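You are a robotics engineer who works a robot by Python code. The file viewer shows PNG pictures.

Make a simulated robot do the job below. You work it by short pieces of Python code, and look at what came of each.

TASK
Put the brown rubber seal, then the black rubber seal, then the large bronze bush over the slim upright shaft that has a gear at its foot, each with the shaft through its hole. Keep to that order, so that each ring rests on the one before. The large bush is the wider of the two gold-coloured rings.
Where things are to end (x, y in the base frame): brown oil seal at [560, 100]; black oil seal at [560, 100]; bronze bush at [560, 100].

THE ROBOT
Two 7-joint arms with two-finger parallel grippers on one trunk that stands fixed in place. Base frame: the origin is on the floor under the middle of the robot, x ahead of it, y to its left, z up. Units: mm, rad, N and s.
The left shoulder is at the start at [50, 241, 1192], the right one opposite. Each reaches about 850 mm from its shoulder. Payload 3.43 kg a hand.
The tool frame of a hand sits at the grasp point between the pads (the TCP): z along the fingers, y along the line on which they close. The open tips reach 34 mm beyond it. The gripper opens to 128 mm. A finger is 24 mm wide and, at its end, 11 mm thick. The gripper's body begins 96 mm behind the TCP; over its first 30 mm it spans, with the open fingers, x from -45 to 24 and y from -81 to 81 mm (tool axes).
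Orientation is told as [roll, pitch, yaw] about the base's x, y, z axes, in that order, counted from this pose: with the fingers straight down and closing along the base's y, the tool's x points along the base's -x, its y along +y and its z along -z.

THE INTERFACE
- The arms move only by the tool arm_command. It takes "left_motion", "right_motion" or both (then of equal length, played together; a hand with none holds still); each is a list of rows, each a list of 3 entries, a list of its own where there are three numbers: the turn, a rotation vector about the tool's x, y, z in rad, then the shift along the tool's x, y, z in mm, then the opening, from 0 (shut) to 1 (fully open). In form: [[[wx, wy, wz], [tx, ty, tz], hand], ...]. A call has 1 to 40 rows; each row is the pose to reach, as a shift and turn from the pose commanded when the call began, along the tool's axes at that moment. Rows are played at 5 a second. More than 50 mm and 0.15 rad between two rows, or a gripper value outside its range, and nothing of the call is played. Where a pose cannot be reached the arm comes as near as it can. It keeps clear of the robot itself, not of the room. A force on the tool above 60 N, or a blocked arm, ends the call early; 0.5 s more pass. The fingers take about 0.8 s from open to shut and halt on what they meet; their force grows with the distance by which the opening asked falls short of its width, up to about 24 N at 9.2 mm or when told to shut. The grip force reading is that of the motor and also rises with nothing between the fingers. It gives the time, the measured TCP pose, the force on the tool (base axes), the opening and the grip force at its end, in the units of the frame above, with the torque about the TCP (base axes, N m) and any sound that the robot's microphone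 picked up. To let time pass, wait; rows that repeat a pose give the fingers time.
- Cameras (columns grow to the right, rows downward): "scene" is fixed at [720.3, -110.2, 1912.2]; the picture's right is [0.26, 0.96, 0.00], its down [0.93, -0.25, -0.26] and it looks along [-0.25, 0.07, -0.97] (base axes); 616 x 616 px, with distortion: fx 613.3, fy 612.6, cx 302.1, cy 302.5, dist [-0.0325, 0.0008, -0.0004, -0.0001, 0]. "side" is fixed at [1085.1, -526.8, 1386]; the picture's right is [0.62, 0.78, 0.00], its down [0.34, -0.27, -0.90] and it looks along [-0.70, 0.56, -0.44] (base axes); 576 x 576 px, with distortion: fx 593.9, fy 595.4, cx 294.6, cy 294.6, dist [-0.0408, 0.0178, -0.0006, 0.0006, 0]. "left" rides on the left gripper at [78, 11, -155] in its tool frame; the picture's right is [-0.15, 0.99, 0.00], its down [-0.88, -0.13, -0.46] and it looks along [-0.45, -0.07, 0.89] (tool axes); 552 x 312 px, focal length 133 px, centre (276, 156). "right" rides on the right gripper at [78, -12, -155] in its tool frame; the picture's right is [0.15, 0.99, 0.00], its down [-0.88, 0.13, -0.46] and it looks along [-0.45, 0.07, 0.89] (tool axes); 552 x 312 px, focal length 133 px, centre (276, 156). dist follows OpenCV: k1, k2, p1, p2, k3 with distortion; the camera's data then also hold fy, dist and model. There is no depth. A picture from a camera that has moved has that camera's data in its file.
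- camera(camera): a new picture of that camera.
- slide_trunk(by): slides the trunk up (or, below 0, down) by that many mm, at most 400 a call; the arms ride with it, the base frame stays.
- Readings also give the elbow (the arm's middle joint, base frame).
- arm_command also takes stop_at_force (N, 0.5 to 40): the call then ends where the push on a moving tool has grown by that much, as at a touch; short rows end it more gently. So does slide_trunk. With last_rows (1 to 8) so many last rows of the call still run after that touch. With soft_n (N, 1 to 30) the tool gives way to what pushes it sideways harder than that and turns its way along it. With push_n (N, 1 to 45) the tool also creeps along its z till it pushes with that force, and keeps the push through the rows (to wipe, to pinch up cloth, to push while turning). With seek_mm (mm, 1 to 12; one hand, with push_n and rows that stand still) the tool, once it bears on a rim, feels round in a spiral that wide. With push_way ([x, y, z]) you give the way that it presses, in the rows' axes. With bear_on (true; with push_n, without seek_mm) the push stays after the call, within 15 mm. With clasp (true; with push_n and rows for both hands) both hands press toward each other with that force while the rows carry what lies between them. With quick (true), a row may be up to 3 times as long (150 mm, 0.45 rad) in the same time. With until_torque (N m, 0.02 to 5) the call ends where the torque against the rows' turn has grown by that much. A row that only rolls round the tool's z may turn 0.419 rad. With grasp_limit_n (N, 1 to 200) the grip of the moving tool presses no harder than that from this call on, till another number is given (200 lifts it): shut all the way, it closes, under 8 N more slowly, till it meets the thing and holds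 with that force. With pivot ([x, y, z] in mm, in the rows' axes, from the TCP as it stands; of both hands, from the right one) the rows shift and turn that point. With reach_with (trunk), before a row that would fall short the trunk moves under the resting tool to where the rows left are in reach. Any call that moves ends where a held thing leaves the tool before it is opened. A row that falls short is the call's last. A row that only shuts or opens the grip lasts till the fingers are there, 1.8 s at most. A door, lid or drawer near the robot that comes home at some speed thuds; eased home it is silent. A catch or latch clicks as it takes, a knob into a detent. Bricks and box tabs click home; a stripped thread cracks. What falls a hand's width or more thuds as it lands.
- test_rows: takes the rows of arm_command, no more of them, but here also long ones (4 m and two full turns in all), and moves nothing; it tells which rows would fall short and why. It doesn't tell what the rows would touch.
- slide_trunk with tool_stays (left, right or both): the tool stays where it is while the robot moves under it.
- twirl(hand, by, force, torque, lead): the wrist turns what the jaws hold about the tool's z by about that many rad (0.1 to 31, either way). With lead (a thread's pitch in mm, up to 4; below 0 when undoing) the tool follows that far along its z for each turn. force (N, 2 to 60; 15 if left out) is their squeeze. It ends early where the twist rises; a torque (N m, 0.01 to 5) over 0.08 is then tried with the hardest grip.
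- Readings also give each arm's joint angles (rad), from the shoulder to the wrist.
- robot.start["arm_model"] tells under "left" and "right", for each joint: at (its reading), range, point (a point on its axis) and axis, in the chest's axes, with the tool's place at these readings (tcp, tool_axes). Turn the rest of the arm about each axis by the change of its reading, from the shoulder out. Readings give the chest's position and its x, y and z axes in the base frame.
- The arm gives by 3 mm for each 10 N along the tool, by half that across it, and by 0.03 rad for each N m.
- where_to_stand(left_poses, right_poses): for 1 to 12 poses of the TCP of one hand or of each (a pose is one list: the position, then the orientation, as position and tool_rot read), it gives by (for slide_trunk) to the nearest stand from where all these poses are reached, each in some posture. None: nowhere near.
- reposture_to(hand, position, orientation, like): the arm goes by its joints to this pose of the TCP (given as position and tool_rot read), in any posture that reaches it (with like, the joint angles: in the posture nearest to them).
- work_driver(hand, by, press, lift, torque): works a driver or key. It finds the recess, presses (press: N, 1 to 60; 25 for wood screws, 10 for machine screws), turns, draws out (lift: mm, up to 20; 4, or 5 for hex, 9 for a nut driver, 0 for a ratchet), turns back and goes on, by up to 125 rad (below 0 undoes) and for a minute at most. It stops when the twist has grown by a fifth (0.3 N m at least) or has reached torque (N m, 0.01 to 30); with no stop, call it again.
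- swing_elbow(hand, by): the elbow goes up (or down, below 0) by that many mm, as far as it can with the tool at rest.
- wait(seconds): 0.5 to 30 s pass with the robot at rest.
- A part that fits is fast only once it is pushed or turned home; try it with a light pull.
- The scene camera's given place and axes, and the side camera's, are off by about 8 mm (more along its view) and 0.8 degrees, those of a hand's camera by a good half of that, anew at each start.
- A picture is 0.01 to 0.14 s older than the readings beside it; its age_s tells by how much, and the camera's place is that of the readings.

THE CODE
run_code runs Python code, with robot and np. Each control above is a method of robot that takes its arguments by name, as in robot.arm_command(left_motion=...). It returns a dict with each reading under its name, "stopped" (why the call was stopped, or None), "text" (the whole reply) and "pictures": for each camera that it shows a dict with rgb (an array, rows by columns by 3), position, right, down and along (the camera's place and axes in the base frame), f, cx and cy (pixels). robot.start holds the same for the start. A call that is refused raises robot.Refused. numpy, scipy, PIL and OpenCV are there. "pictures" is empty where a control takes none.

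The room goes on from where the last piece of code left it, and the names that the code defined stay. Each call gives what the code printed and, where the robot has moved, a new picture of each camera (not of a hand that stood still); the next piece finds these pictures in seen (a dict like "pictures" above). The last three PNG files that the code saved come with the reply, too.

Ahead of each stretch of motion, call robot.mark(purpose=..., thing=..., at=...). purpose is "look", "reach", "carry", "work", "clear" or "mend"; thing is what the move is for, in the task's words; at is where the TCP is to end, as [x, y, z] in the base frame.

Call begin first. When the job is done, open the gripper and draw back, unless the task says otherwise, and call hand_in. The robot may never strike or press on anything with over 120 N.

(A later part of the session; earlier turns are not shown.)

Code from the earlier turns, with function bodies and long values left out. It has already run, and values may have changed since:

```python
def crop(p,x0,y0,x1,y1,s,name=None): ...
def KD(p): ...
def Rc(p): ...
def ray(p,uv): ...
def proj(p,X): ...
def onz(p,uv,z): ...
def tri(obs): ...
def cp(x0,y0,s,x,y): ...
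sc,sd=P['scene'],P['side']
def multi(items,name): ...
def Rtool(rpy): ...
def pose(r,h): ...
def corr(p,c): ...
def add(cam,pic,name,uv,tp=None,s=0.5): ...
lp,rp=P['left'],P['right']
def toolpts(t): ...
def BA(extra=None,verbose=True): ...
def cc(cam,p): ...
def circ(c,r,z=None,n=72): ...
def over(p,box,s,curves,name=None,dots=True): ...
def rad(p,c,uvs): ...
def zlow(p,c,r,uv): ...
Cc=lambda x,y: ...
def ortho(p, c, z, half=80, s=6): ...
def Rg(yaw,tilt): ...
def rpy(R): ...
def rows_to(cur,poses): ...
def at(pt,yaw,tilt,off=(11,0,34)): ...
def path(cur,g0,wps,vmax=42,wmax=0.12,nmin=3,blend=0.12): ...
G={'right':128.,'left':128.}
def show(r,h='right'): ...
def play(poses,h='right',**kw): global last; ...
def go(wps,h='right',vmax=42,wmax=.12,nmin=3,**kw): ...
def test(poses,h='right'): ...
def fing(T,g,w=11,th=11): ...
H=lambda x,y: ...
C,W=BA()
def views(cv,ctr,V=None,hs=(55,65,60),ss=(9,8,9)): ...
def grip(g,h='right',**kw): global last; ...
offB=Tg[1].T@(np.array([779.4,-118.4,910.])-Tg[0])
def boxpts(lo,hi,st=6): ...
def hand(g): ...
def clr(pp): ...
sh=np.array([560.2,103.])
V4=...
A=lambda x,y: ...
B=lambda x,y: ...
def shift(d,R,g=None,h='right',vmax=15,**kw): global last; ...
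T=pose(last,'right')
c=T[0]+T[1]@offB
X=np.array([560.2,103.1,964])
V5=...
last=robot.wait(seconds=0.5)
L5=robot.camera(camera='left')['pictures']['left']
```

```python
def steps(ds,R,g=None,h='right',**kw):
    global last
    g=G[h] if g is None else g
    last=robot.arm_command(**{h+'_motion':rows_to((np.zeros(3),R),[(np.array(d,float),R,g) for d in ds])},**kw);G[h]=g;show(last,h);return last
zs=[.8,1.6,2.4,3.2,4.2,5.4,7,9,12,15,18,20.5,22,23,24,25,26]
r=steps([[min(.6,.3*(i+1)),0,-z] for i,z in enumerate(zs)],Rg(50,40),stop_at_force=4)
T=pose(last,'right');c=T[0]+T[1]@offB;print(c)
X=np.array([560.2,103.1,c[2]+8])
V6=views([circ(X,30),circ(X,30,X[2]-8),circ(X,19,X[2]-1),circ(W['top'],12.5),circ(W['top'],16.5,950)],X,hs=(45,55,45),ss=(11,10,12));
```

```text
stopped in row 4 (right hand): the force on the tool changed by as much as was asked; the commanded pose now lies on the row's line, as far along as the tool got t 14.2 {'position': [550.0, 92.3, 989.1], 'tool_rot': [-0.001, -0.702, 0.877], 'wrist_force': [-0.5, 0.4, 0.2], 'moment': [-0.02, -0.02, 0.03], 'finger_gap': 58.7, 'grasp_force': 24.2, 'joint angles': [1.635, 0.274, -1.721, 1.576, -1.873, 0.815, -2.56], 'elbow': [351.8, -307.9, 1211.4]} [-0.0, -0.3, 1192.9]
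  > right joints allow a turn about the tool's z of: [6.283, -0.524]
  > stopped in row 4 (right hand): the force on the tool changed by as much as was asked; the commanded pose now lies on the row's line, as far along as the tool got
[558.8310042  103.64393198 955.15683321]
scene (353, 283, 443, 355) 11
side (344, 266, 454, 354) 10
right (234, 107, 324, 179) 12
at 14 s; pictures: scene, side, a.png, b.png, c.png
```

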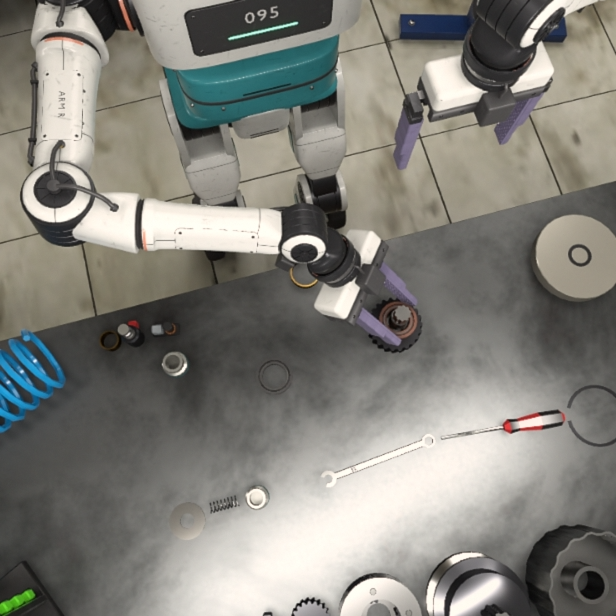

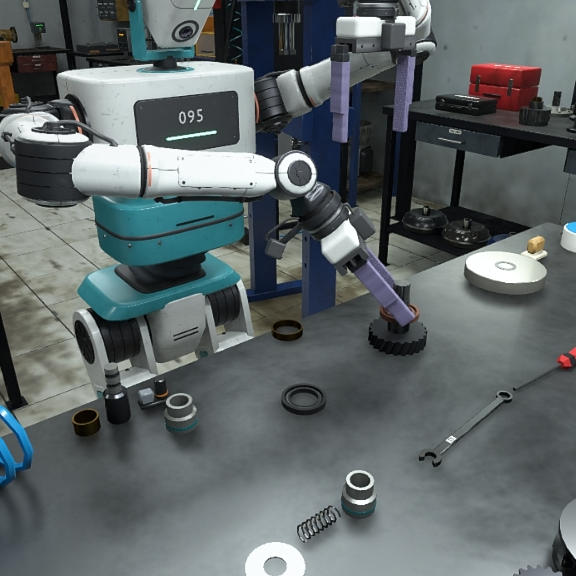

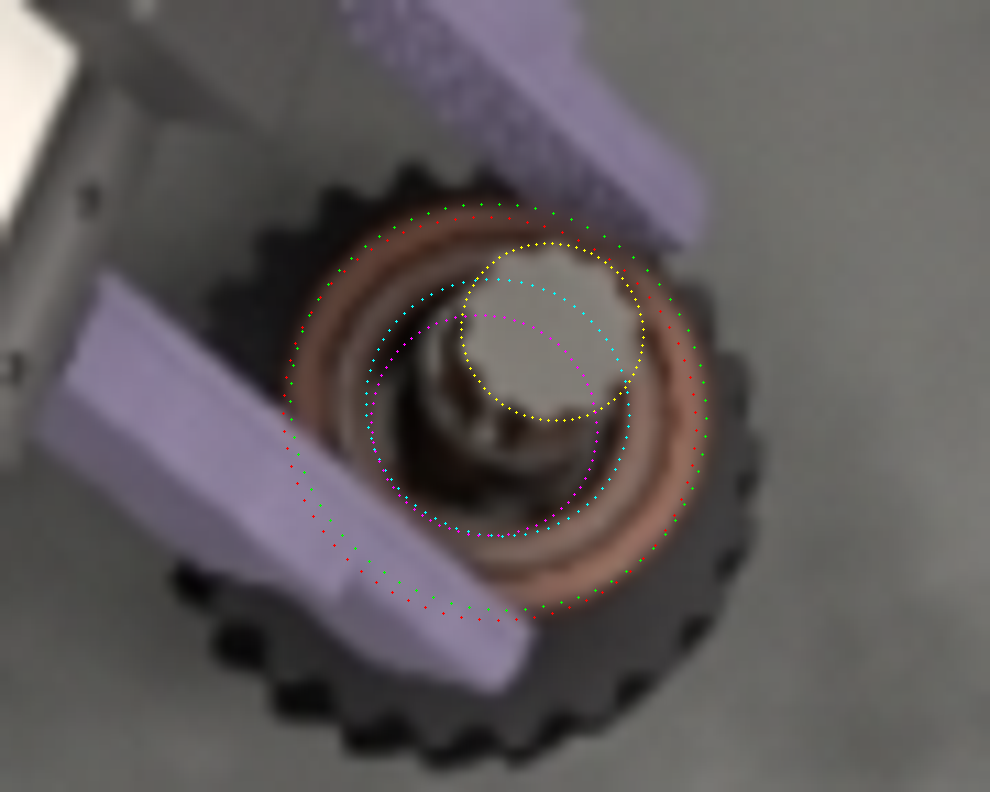

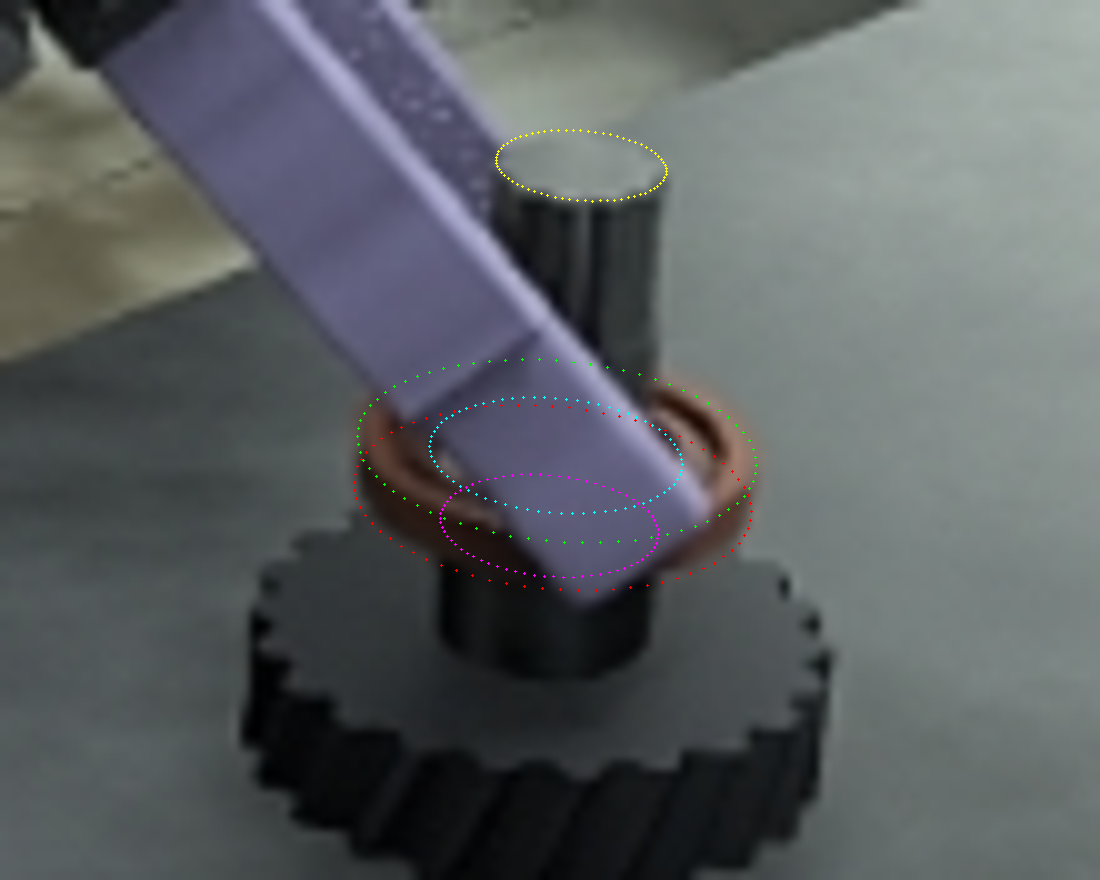

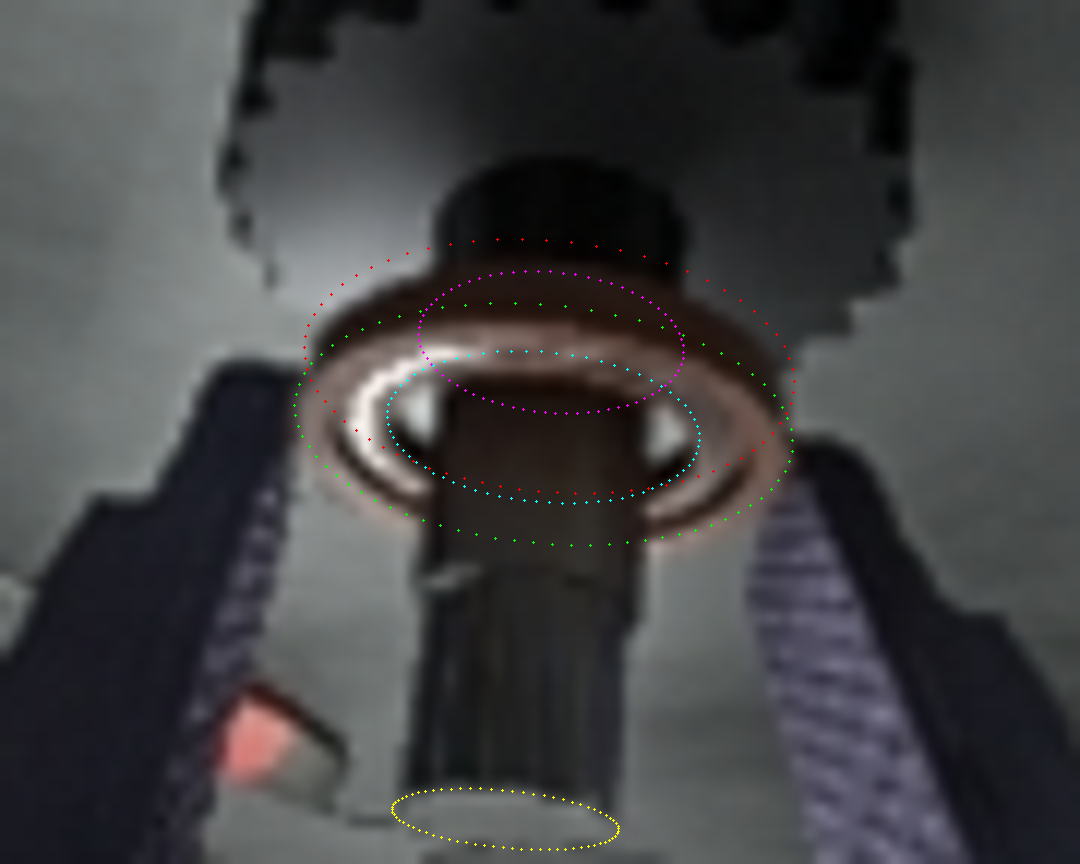

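```python
zs=[.8,1.6,2.4,3.4,4.6,6,8,11,14,17,19.5,21,22,23,24,25]
r=steps([[.2,0,-z] for i,z in enumerate(zs)],Rg(50,40),stop_at_force=5)
T=pose(last,'right');c=T[0]+T[1]@offB;print(c)
X=np.array([560.2,103.1,c[2]+8])
V7=views([circ(X,30),circ(X,30,X[2]-8),circ(X,19,X[2]-1),circ(W['top'],12.5),circ(W['top'],16.5,950)],X,hs=(45,55,45),ss=(11,10,12));
```

```text
stopped in row 5 (right hand): the force on the tool changed by as much as was asked; the commanded pose now lies on the row's line, as far along as the tool got t 15.7 {'position': [550.0, 92.3, 989.0], 'tool_rot': [0.001, -0.702, 0.877], 'wrist_force': [-0.4, 0.3, 0.9], 'moment': [0.01, 0.04, 0.04], 'finger_gap': 58.7, 'grasp_force': 23.9, 'joint angles': [1.635, 0.274, -1.721, 1.576, -1.873, 0.813, -2.56], 'elbow': [351.8, -307.9, 1211.4]} [-0.1, -0.3, 1192.9]
  > right joints allow a turn about the tool's z of: [6.283, -0.524]
  > stopped in row 5 (right hand): the force on the tool changed by as much as was asked; the commanded pose now lies on the row's line, as far along as the tool got
[558.77647347 103.68844787 955.05759631]
scene (353, 283, 443, 355) 11
side (344, 266, 454, 354) 10
right (234, 107, 324, 179) 12
at 16 s; pictures: scene, side, a.png, b.png, c.png
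```

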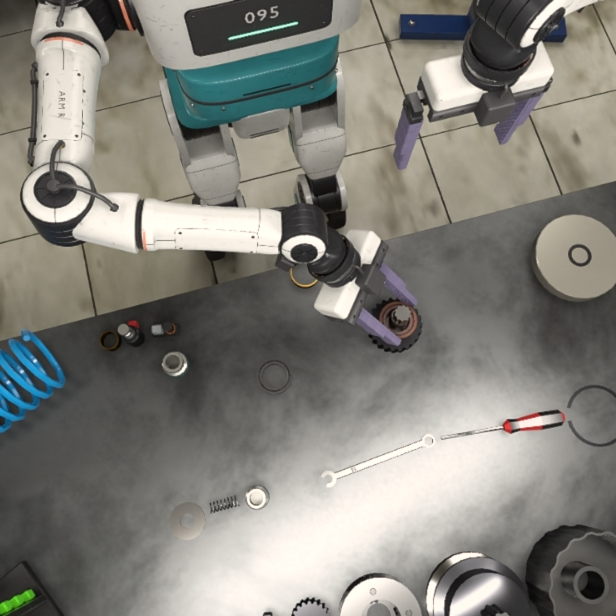

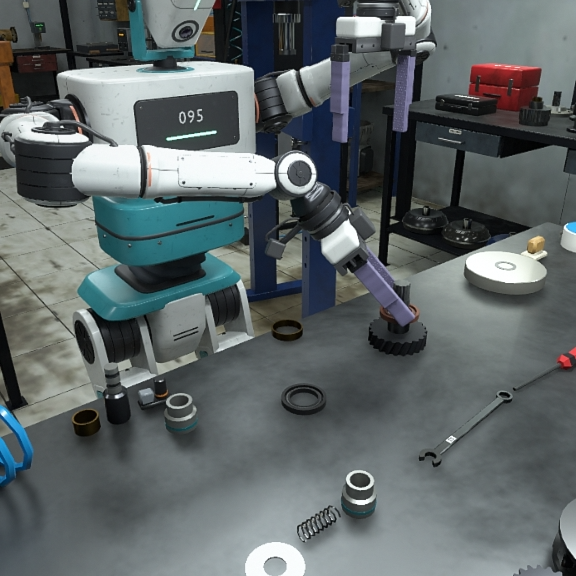

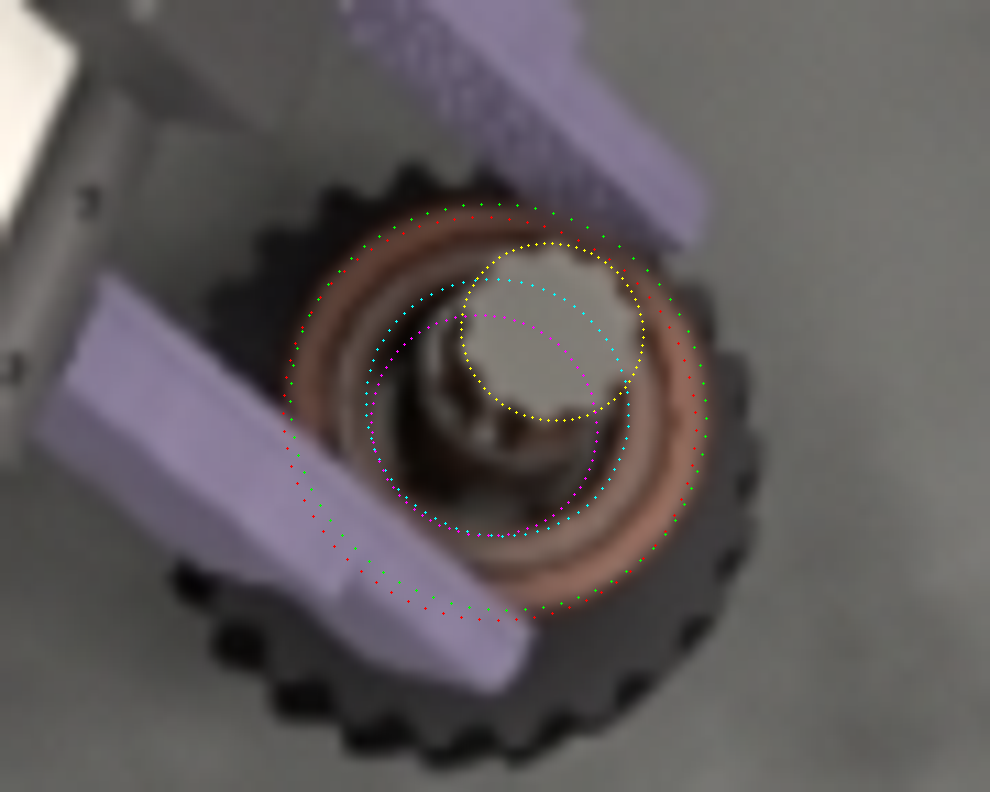

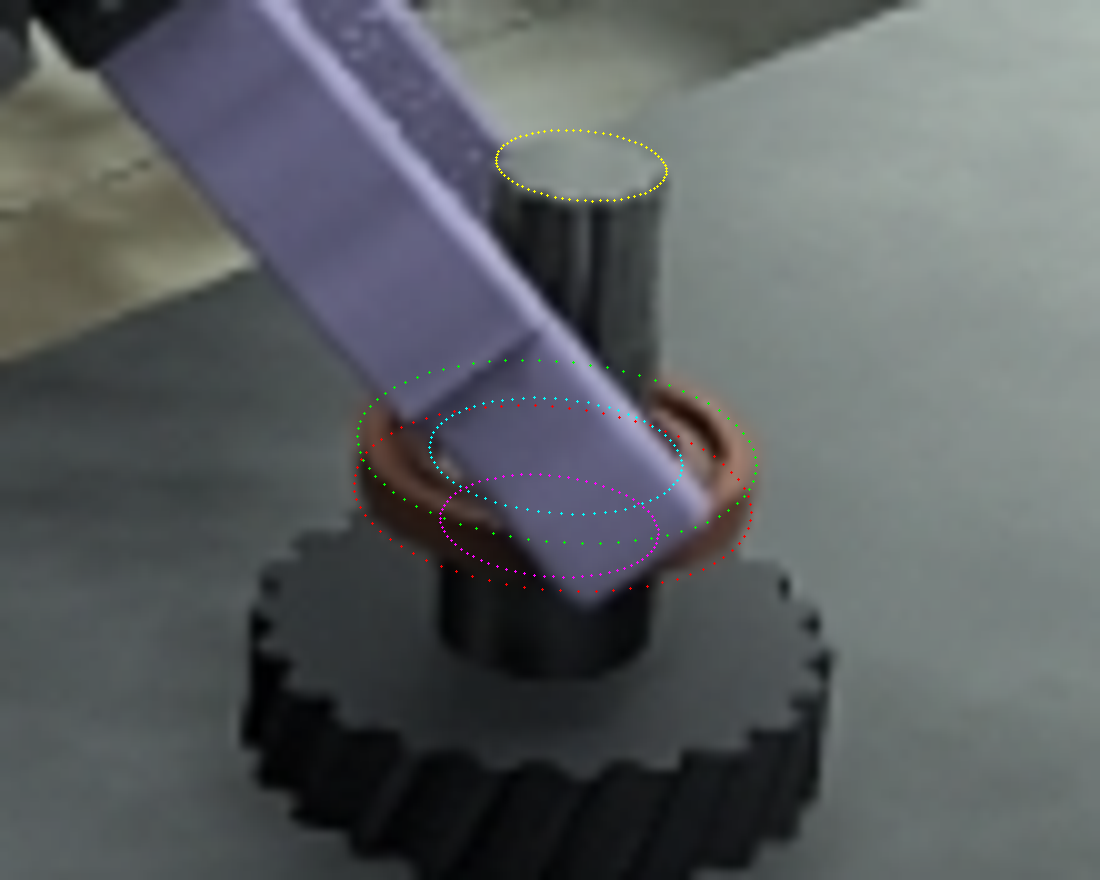

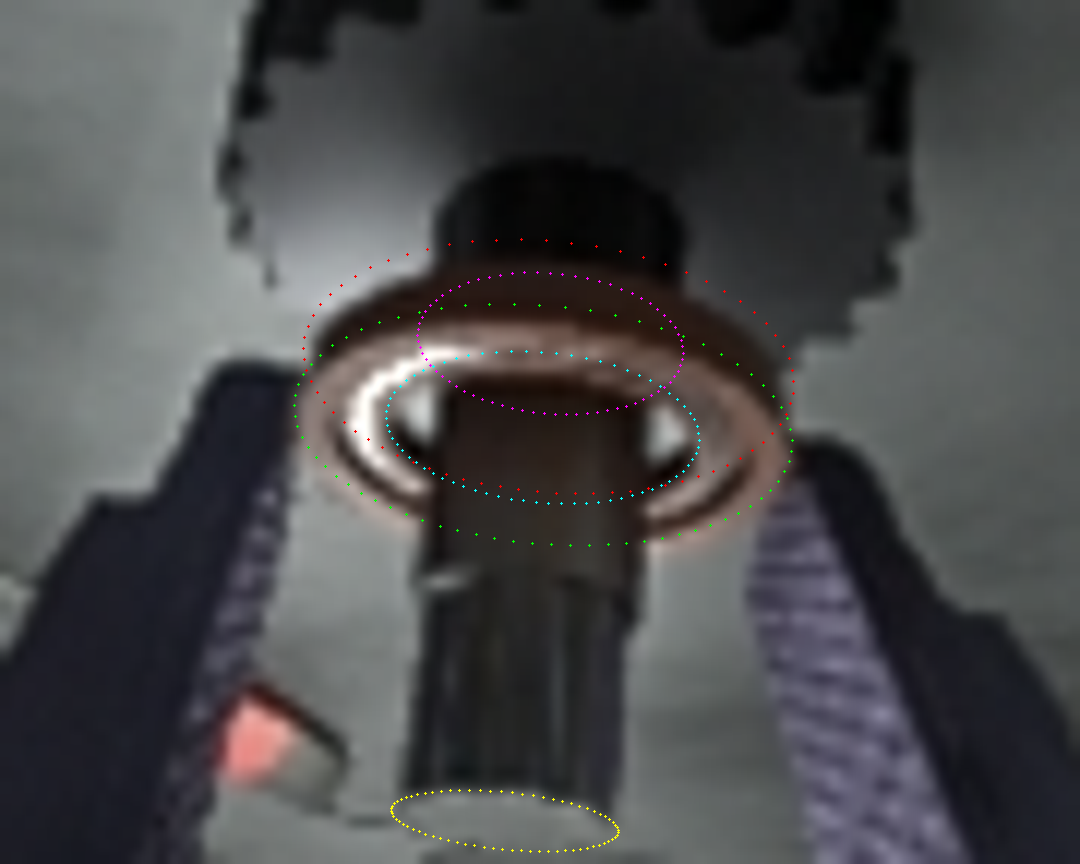

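```python
robot.mark(purpose='clear',thing='brown rubber seal',at=list(map(float,last['right_position'])))
r=grip(76)
T=pose(last,'right')
V8=views([circ(X,30),circ(X,30,X[2]-8)],X,hs=(45,55,45),ss=(11,10,12));
bk=np.array([587.9,-109.1])
for tilt in (15,20,25):
    w=[(*at([532,70,1010],50,38),76),(*at([560,-40,1000],30,tilt+6),76),(*at([*bk,940],15,tilt),76)]
    pp=path(T,76,w)
    more=[(*at([*bk,911],15,tilt),76),(*at([*bk,960],15,tilt),76),(*at([*sh,1025],50,tilt),76),(*at([*sh,963],50,tilt),76)]
    print(tilt,clr(pp+more));test(pp+more)
```

```text
None t 16.4 {'position': [552.3, 91.3, 989.9], 'tool_rot': [0.001, -0.702, 0.877], 'wrist_force': [0.0, -0.5, -0.5], 'mean force': [-0.49, -0.17, 0.24], 'moment': [0.03, -0.02, 0.0], 'finger_gap': 75.7, 'grasp_force': 0.1, 'joint angles': [1.635, 0.274, -1.721, 1.573, -1.869, 0.813, -2.566], 'elbow': [351.8, -307.9, 1211.4]} [-0.0, -0.3, 1192.9]
  > right joints allow a turn about the tool's z of: [6.283, -0.524]
scene (353, 283, 443, 355) 11
side (344, 266, 454, 354) 10
right (234, 108, 324, 180) 12
15 [70, 53, 62, 76, 94, 117, 143, 172, 194, 204, 214, 198, 54, 76]
14 every row is in reach
20 [70, 52, 61, 77, 97, 121, 146, 174, 194, 203, 214, 196, 47, 75]
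14 every row is in reach
25 [70, 52, 60, 79, 101, 124, 148, 175, 195, 203, 214, 196, 45, 75]
14 every row is in reach
at 16 s; pictures: scene, right, side, a.png, b.png, c.png
```

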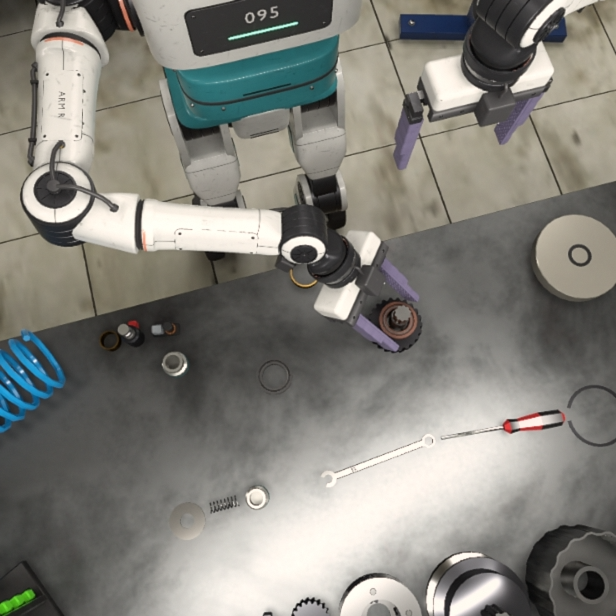

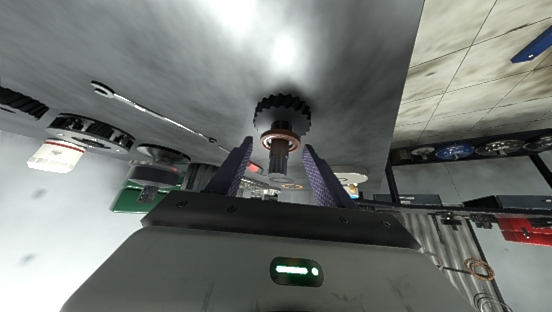

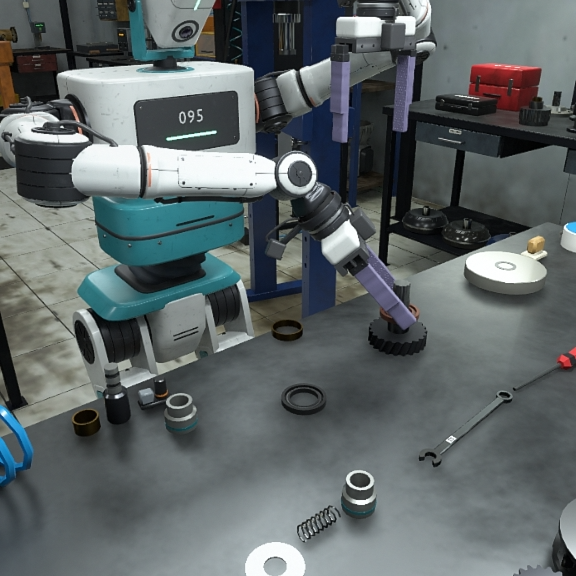

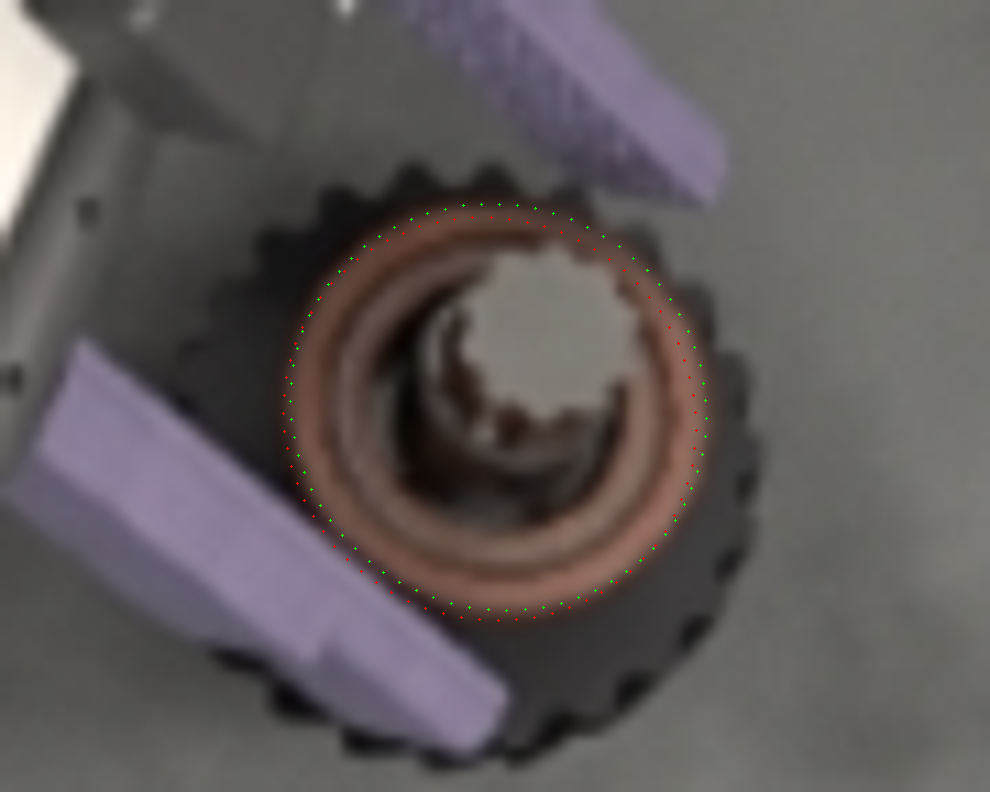

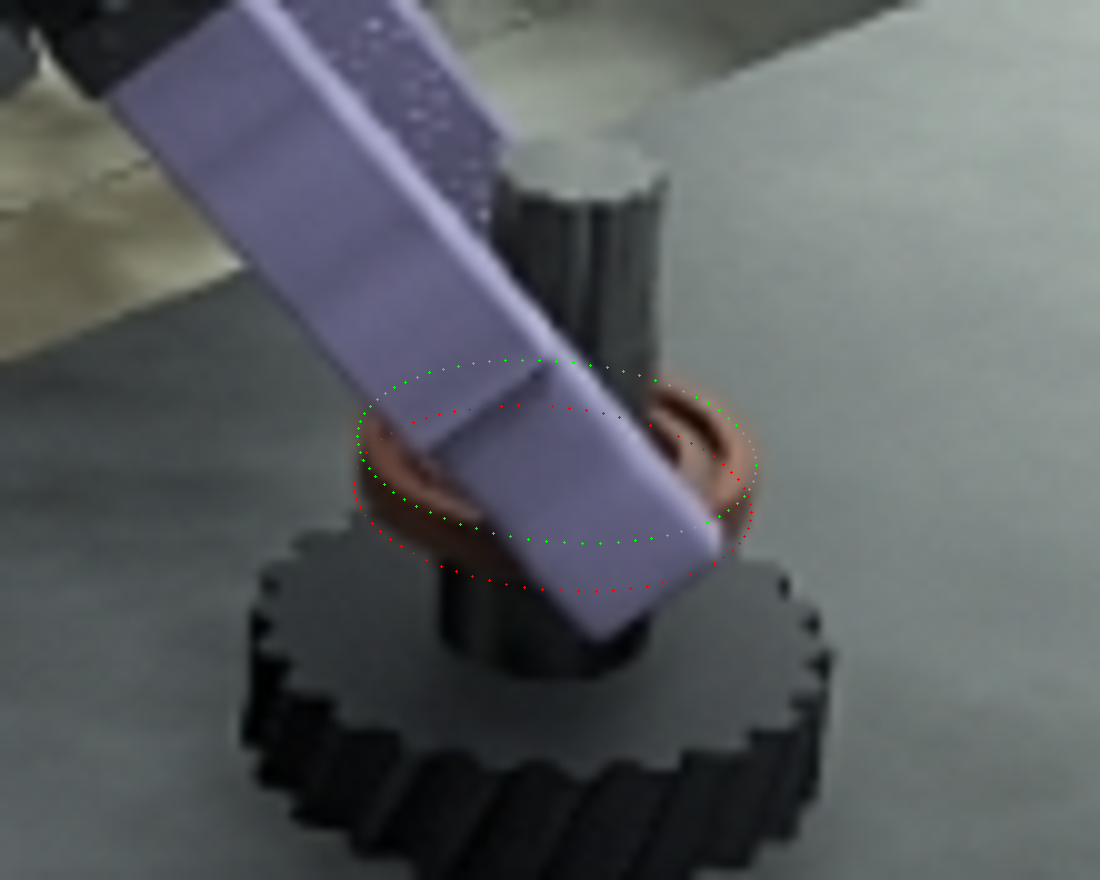

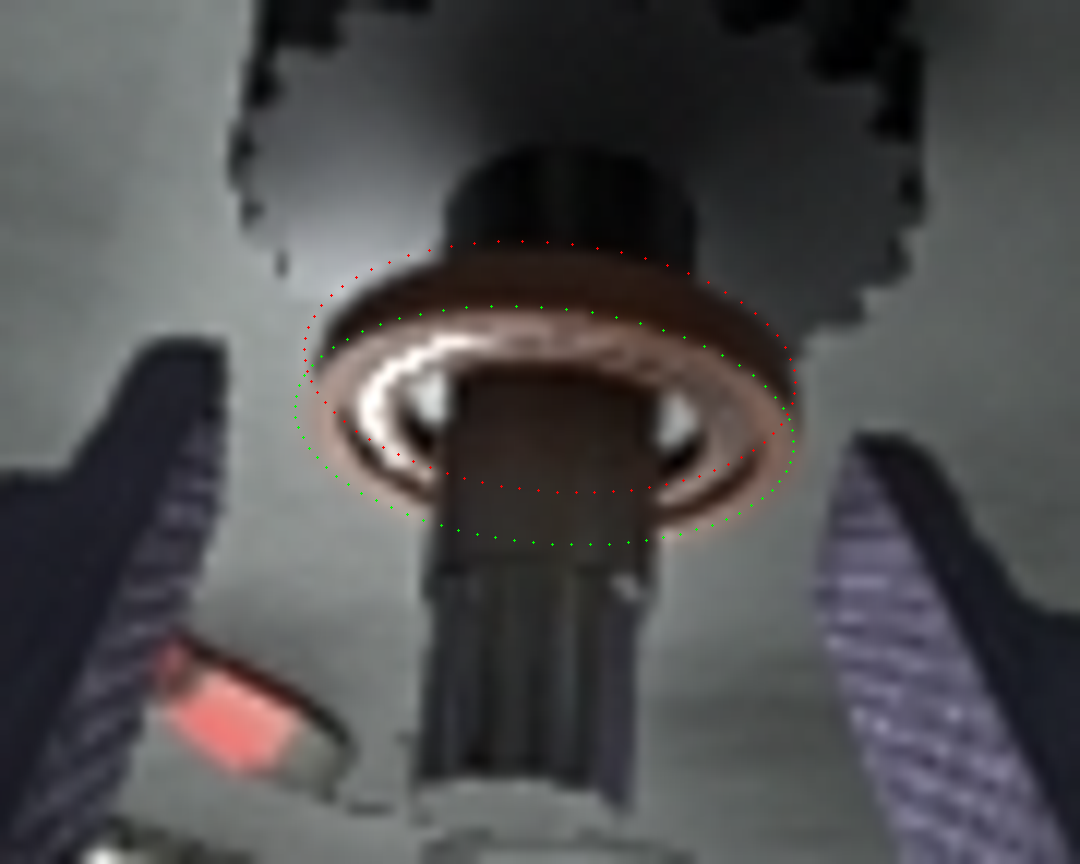

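```python
def shaftclr(cur,pp,g,top=963):
    Hh=np.vstack([boxpts([-12,g/2,-10],[12,g/2+11,34],3),boxpts([-12,-g/2-11,-10],[12,-g/2,34],3),hand(g)[hand(g)[:,2]<-10]]);out=[]
    seq=[(cur[0],cur[1])]+[(p,R) for p,R,_ in pp]
    for (p0,Ra),(p1,Rb) in zip(seq,seq[1:]):
        m=1e9
        for t in np.linspace(0,1,5):
            Q=(1-t)*(Hh@Ra.T+p0)+t*(Hh@Rb.T+p1);rr=np.linalg.norm(Q[:,:2]-sh,axis=1)
            for R_,z in((14,1011),(30,top),(45,932)):
                m=min(m,np.hypot(np.maximum(rr-R_,0),np.maximum(Q[:,2]-z,0)).min())
        out.append(int(m))
    return out
TB=22
w=[(*at([541,80,985],50,39),76),(*at([530,42,1005],48,35),76),(*at([572,-75,975],28,TB+2),76),(*at([*bk,932],20,TB),76)]
pp=path(T,76,w,vmax=32,wmax=.11);print(clr(pp),shaftclr(T,pp,76))
t=robot.test_rows(right_motion=rows_to(T,pp))['text'];print(t)
if t.startswith('every') and min(shaftclr(T,pp,76))>=6:
    robot.mark(purpose='reach',thing='black rubber seal',at=list(map(float,at([*bk,911],20,TB)[0])))
    play(pp)
    T=pose(last,'right');print(T[0]+T[1]@[11,0,34])
    b=np.array([*bk,917.])
    V9=views([fing(T,76),circ(b,30),circ(b,30,909),circ(b,19,916)],b+[0,0,10],hs=(45,55,45),ss=(11,10,12));
```

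```text
[76, 65, 65, 78, 97, 120, 144, 168, 190, 205, 211] [6, 8, 21, 28, 39, 50, 66, 79, 95, 105, 113]
every row is in reach
None t 19.0 {'position': [584.4, -109.5, 967.8], 'tool_rot': [0.0, -0.383, 0.348], 'wrist_force': [-0.6, 0.0, 0.4], 'moment': [0.02, 0.01, -0.01], 'finger_gap': 75.7, 'grasp_force': 0.0, 'joint angles': [1.717, 0.522, -1.796, 1.552, -1.695, 1.131, -2.409], 'elbow': [327.5, -377.8, 1227.5]} [-0.0, -0.4, 1193.4]
  > right joints allow a turn about the tool's z of: [5.411, -0.524]
[ 586.75290364 -108.64645208  932.15262562]
scene (229, 338, 319, 410) 11
side (248, 346, 358, 434) 10
right (234, 102, 324, 174) 12
at 19 s; pictures: scene, right, side, a.png, b.png, c.png
```

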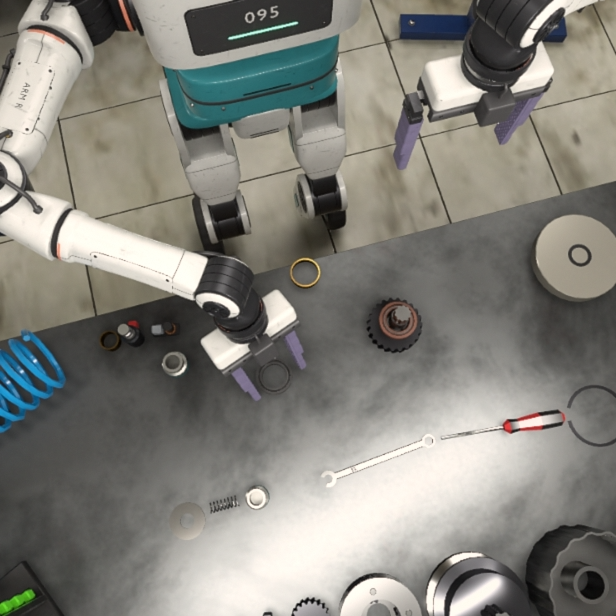

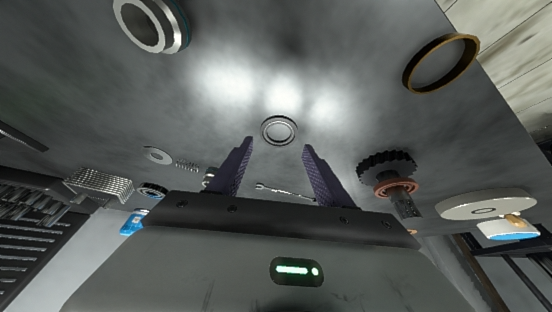

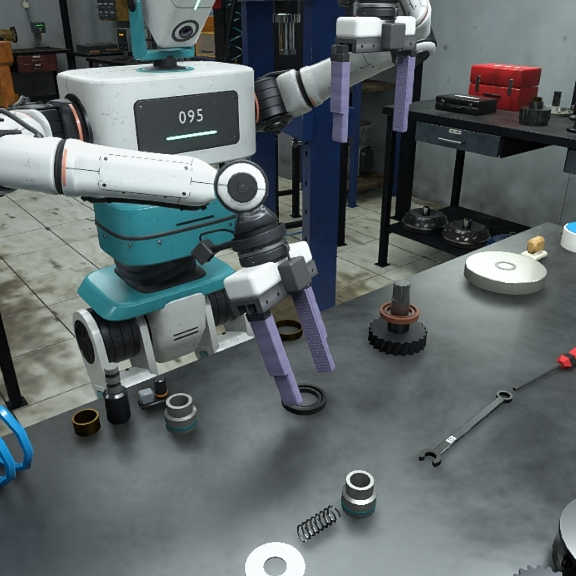

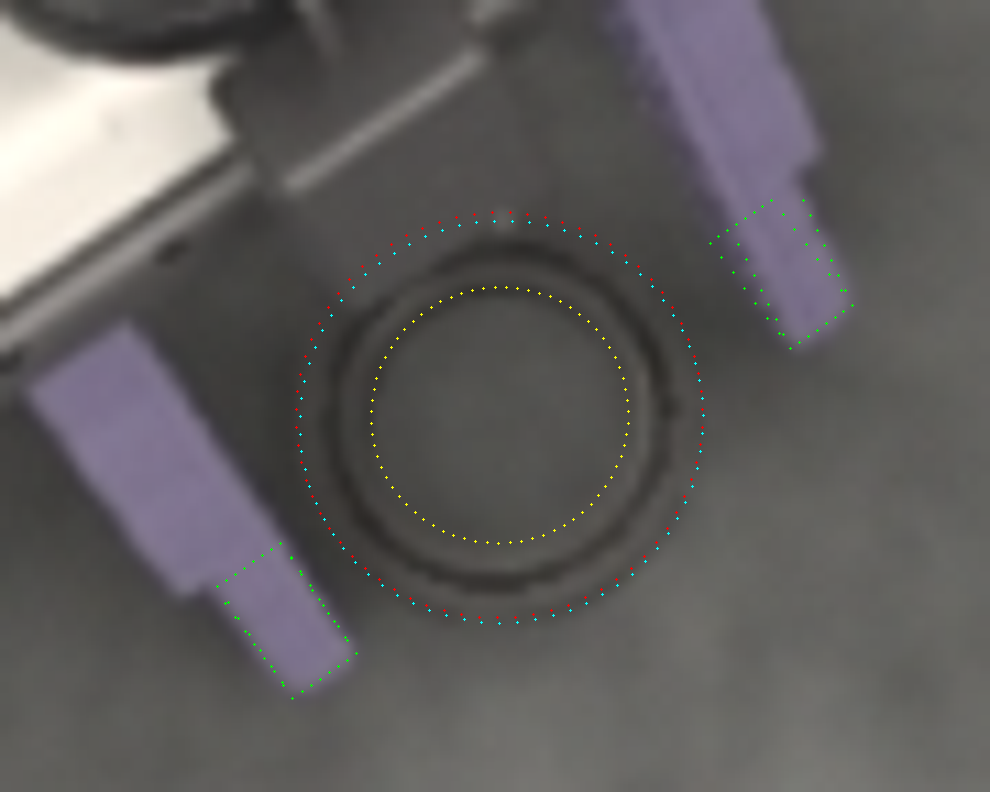

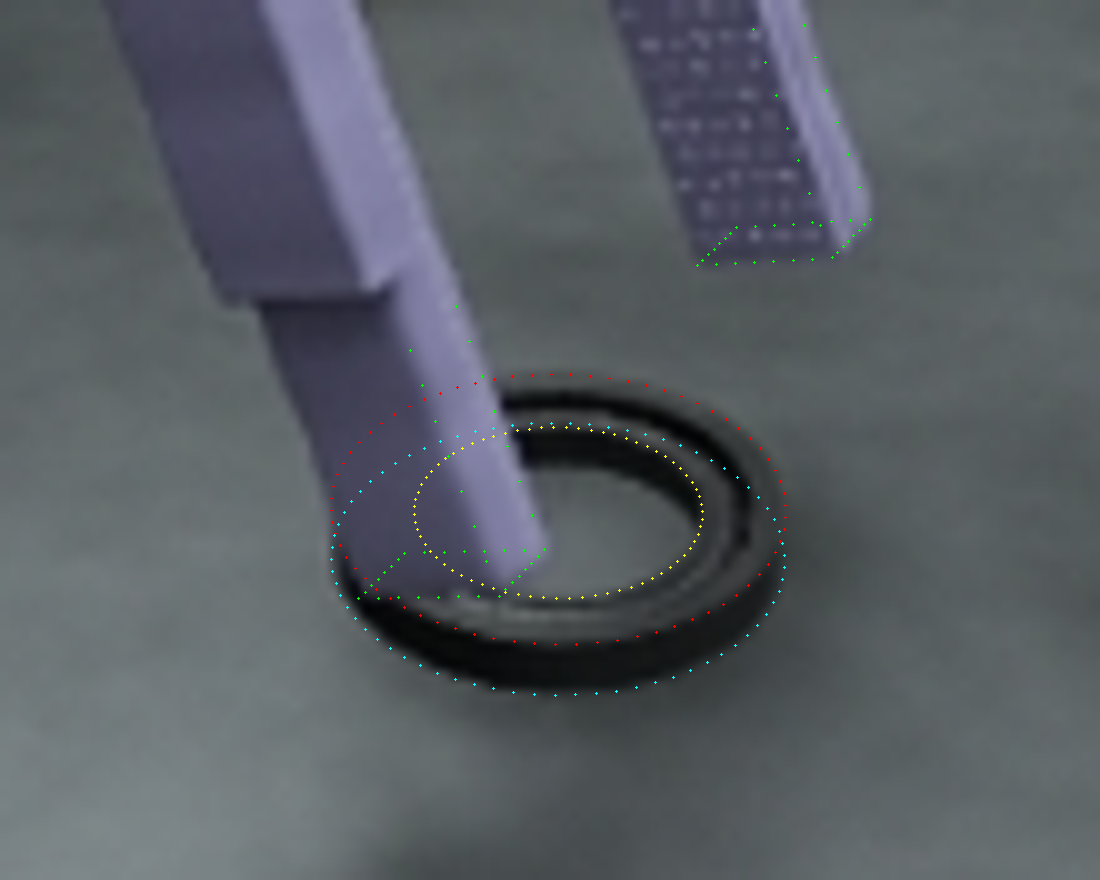

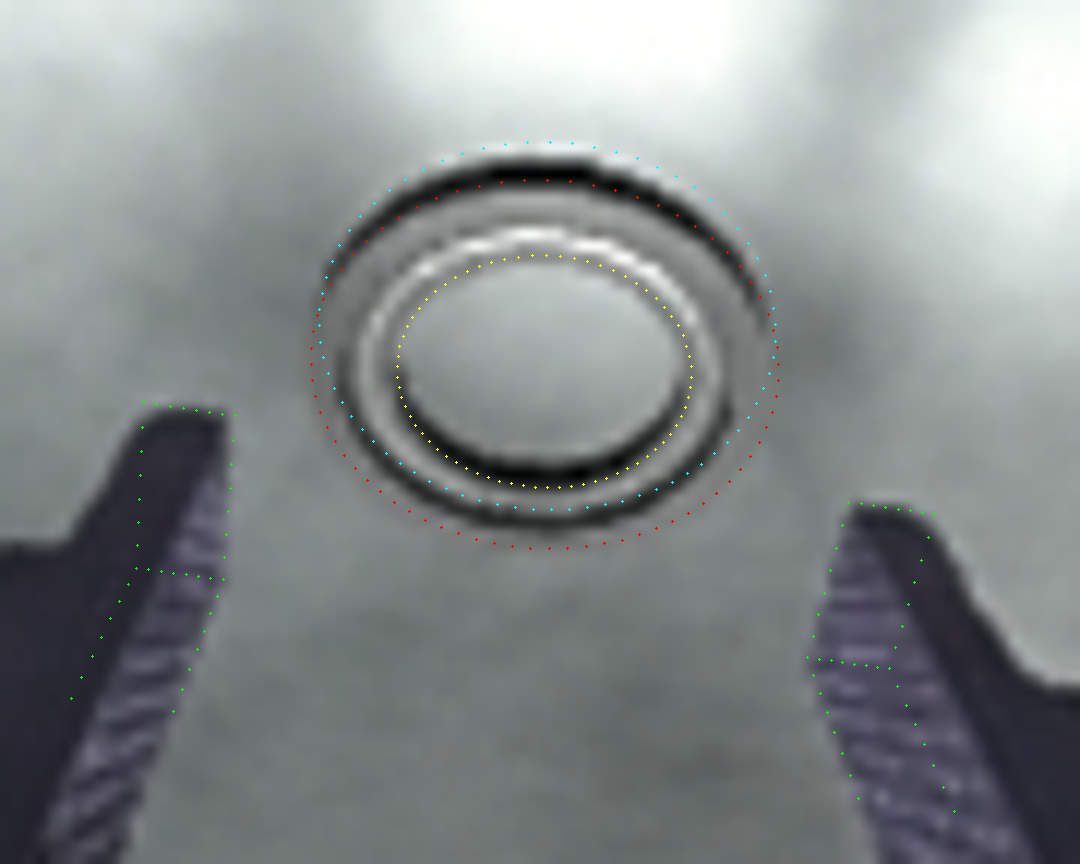

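```python
r=go([(*at([586.7,-109.4,910.9],20,TB),70)],vmax=6,stop_at_force=5)
if r['stopped'] is None: r=grip(0)
T=pose(last,'right');print(T[0]+T[1]@[11,0,34])
V10=views([fing(T,60),circ(b,30),circ(b,30,909),circ(b,19,916)],b,hs=(45,55,45),ss=(11,10,12));
```

```text
None t 20.9 {'position': [585.4, -111.6, 946.9], 'tool_rot': [-0.003, -0.382, 0.349], 'wrist_force': [0.0, 0.5, -0.2], 'moment': [0.0, 0.0, -0.02], 'finger_gap': 69.8, 'grasp_force': 0.1, 'joint angles': [1.682, 0.522, -1.813, 1.552, -1.731, 1.096, -2.396], 'elbow': [324.8, -380.9, 1217.3]} [-0.0, -0.3, 1193.4]
  > right joints allow a turn about the tool's z of: [5.934, -0.524]
None t 21.9 {'position': [584.4, -108.8, 948.1], 'tool_rot': [-0.003, -0.382, 0.349], 'wrist_force': [0.2, -0.3, 0.9], 'mean force': [0.27, 0.21, 0.02], 'moment': [-0.01, 0.03, -0.01], 'finger_gap': 58.2, 'grasp_force': 23.7, 'joint angles': [1.682, 0.522, -1.812, 1.552, -1.73, 1.098, -2.396], 'elbow': [324.8, -380.9, 1217.3]} [-0.0, -0.3, 1193.4]
  > right joints allow a turn about the tool's z of: [5.934, -0.524]
[ 586.75337546 -108.05216025  912.45028247]
scene (229, 339, 319, 411) 11
side (248, 352, 358, 440) 10
right (233, 107, 323, 179) 12
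at 22 s; pictures: scene, right, side, a.png, b.png, c.png
```

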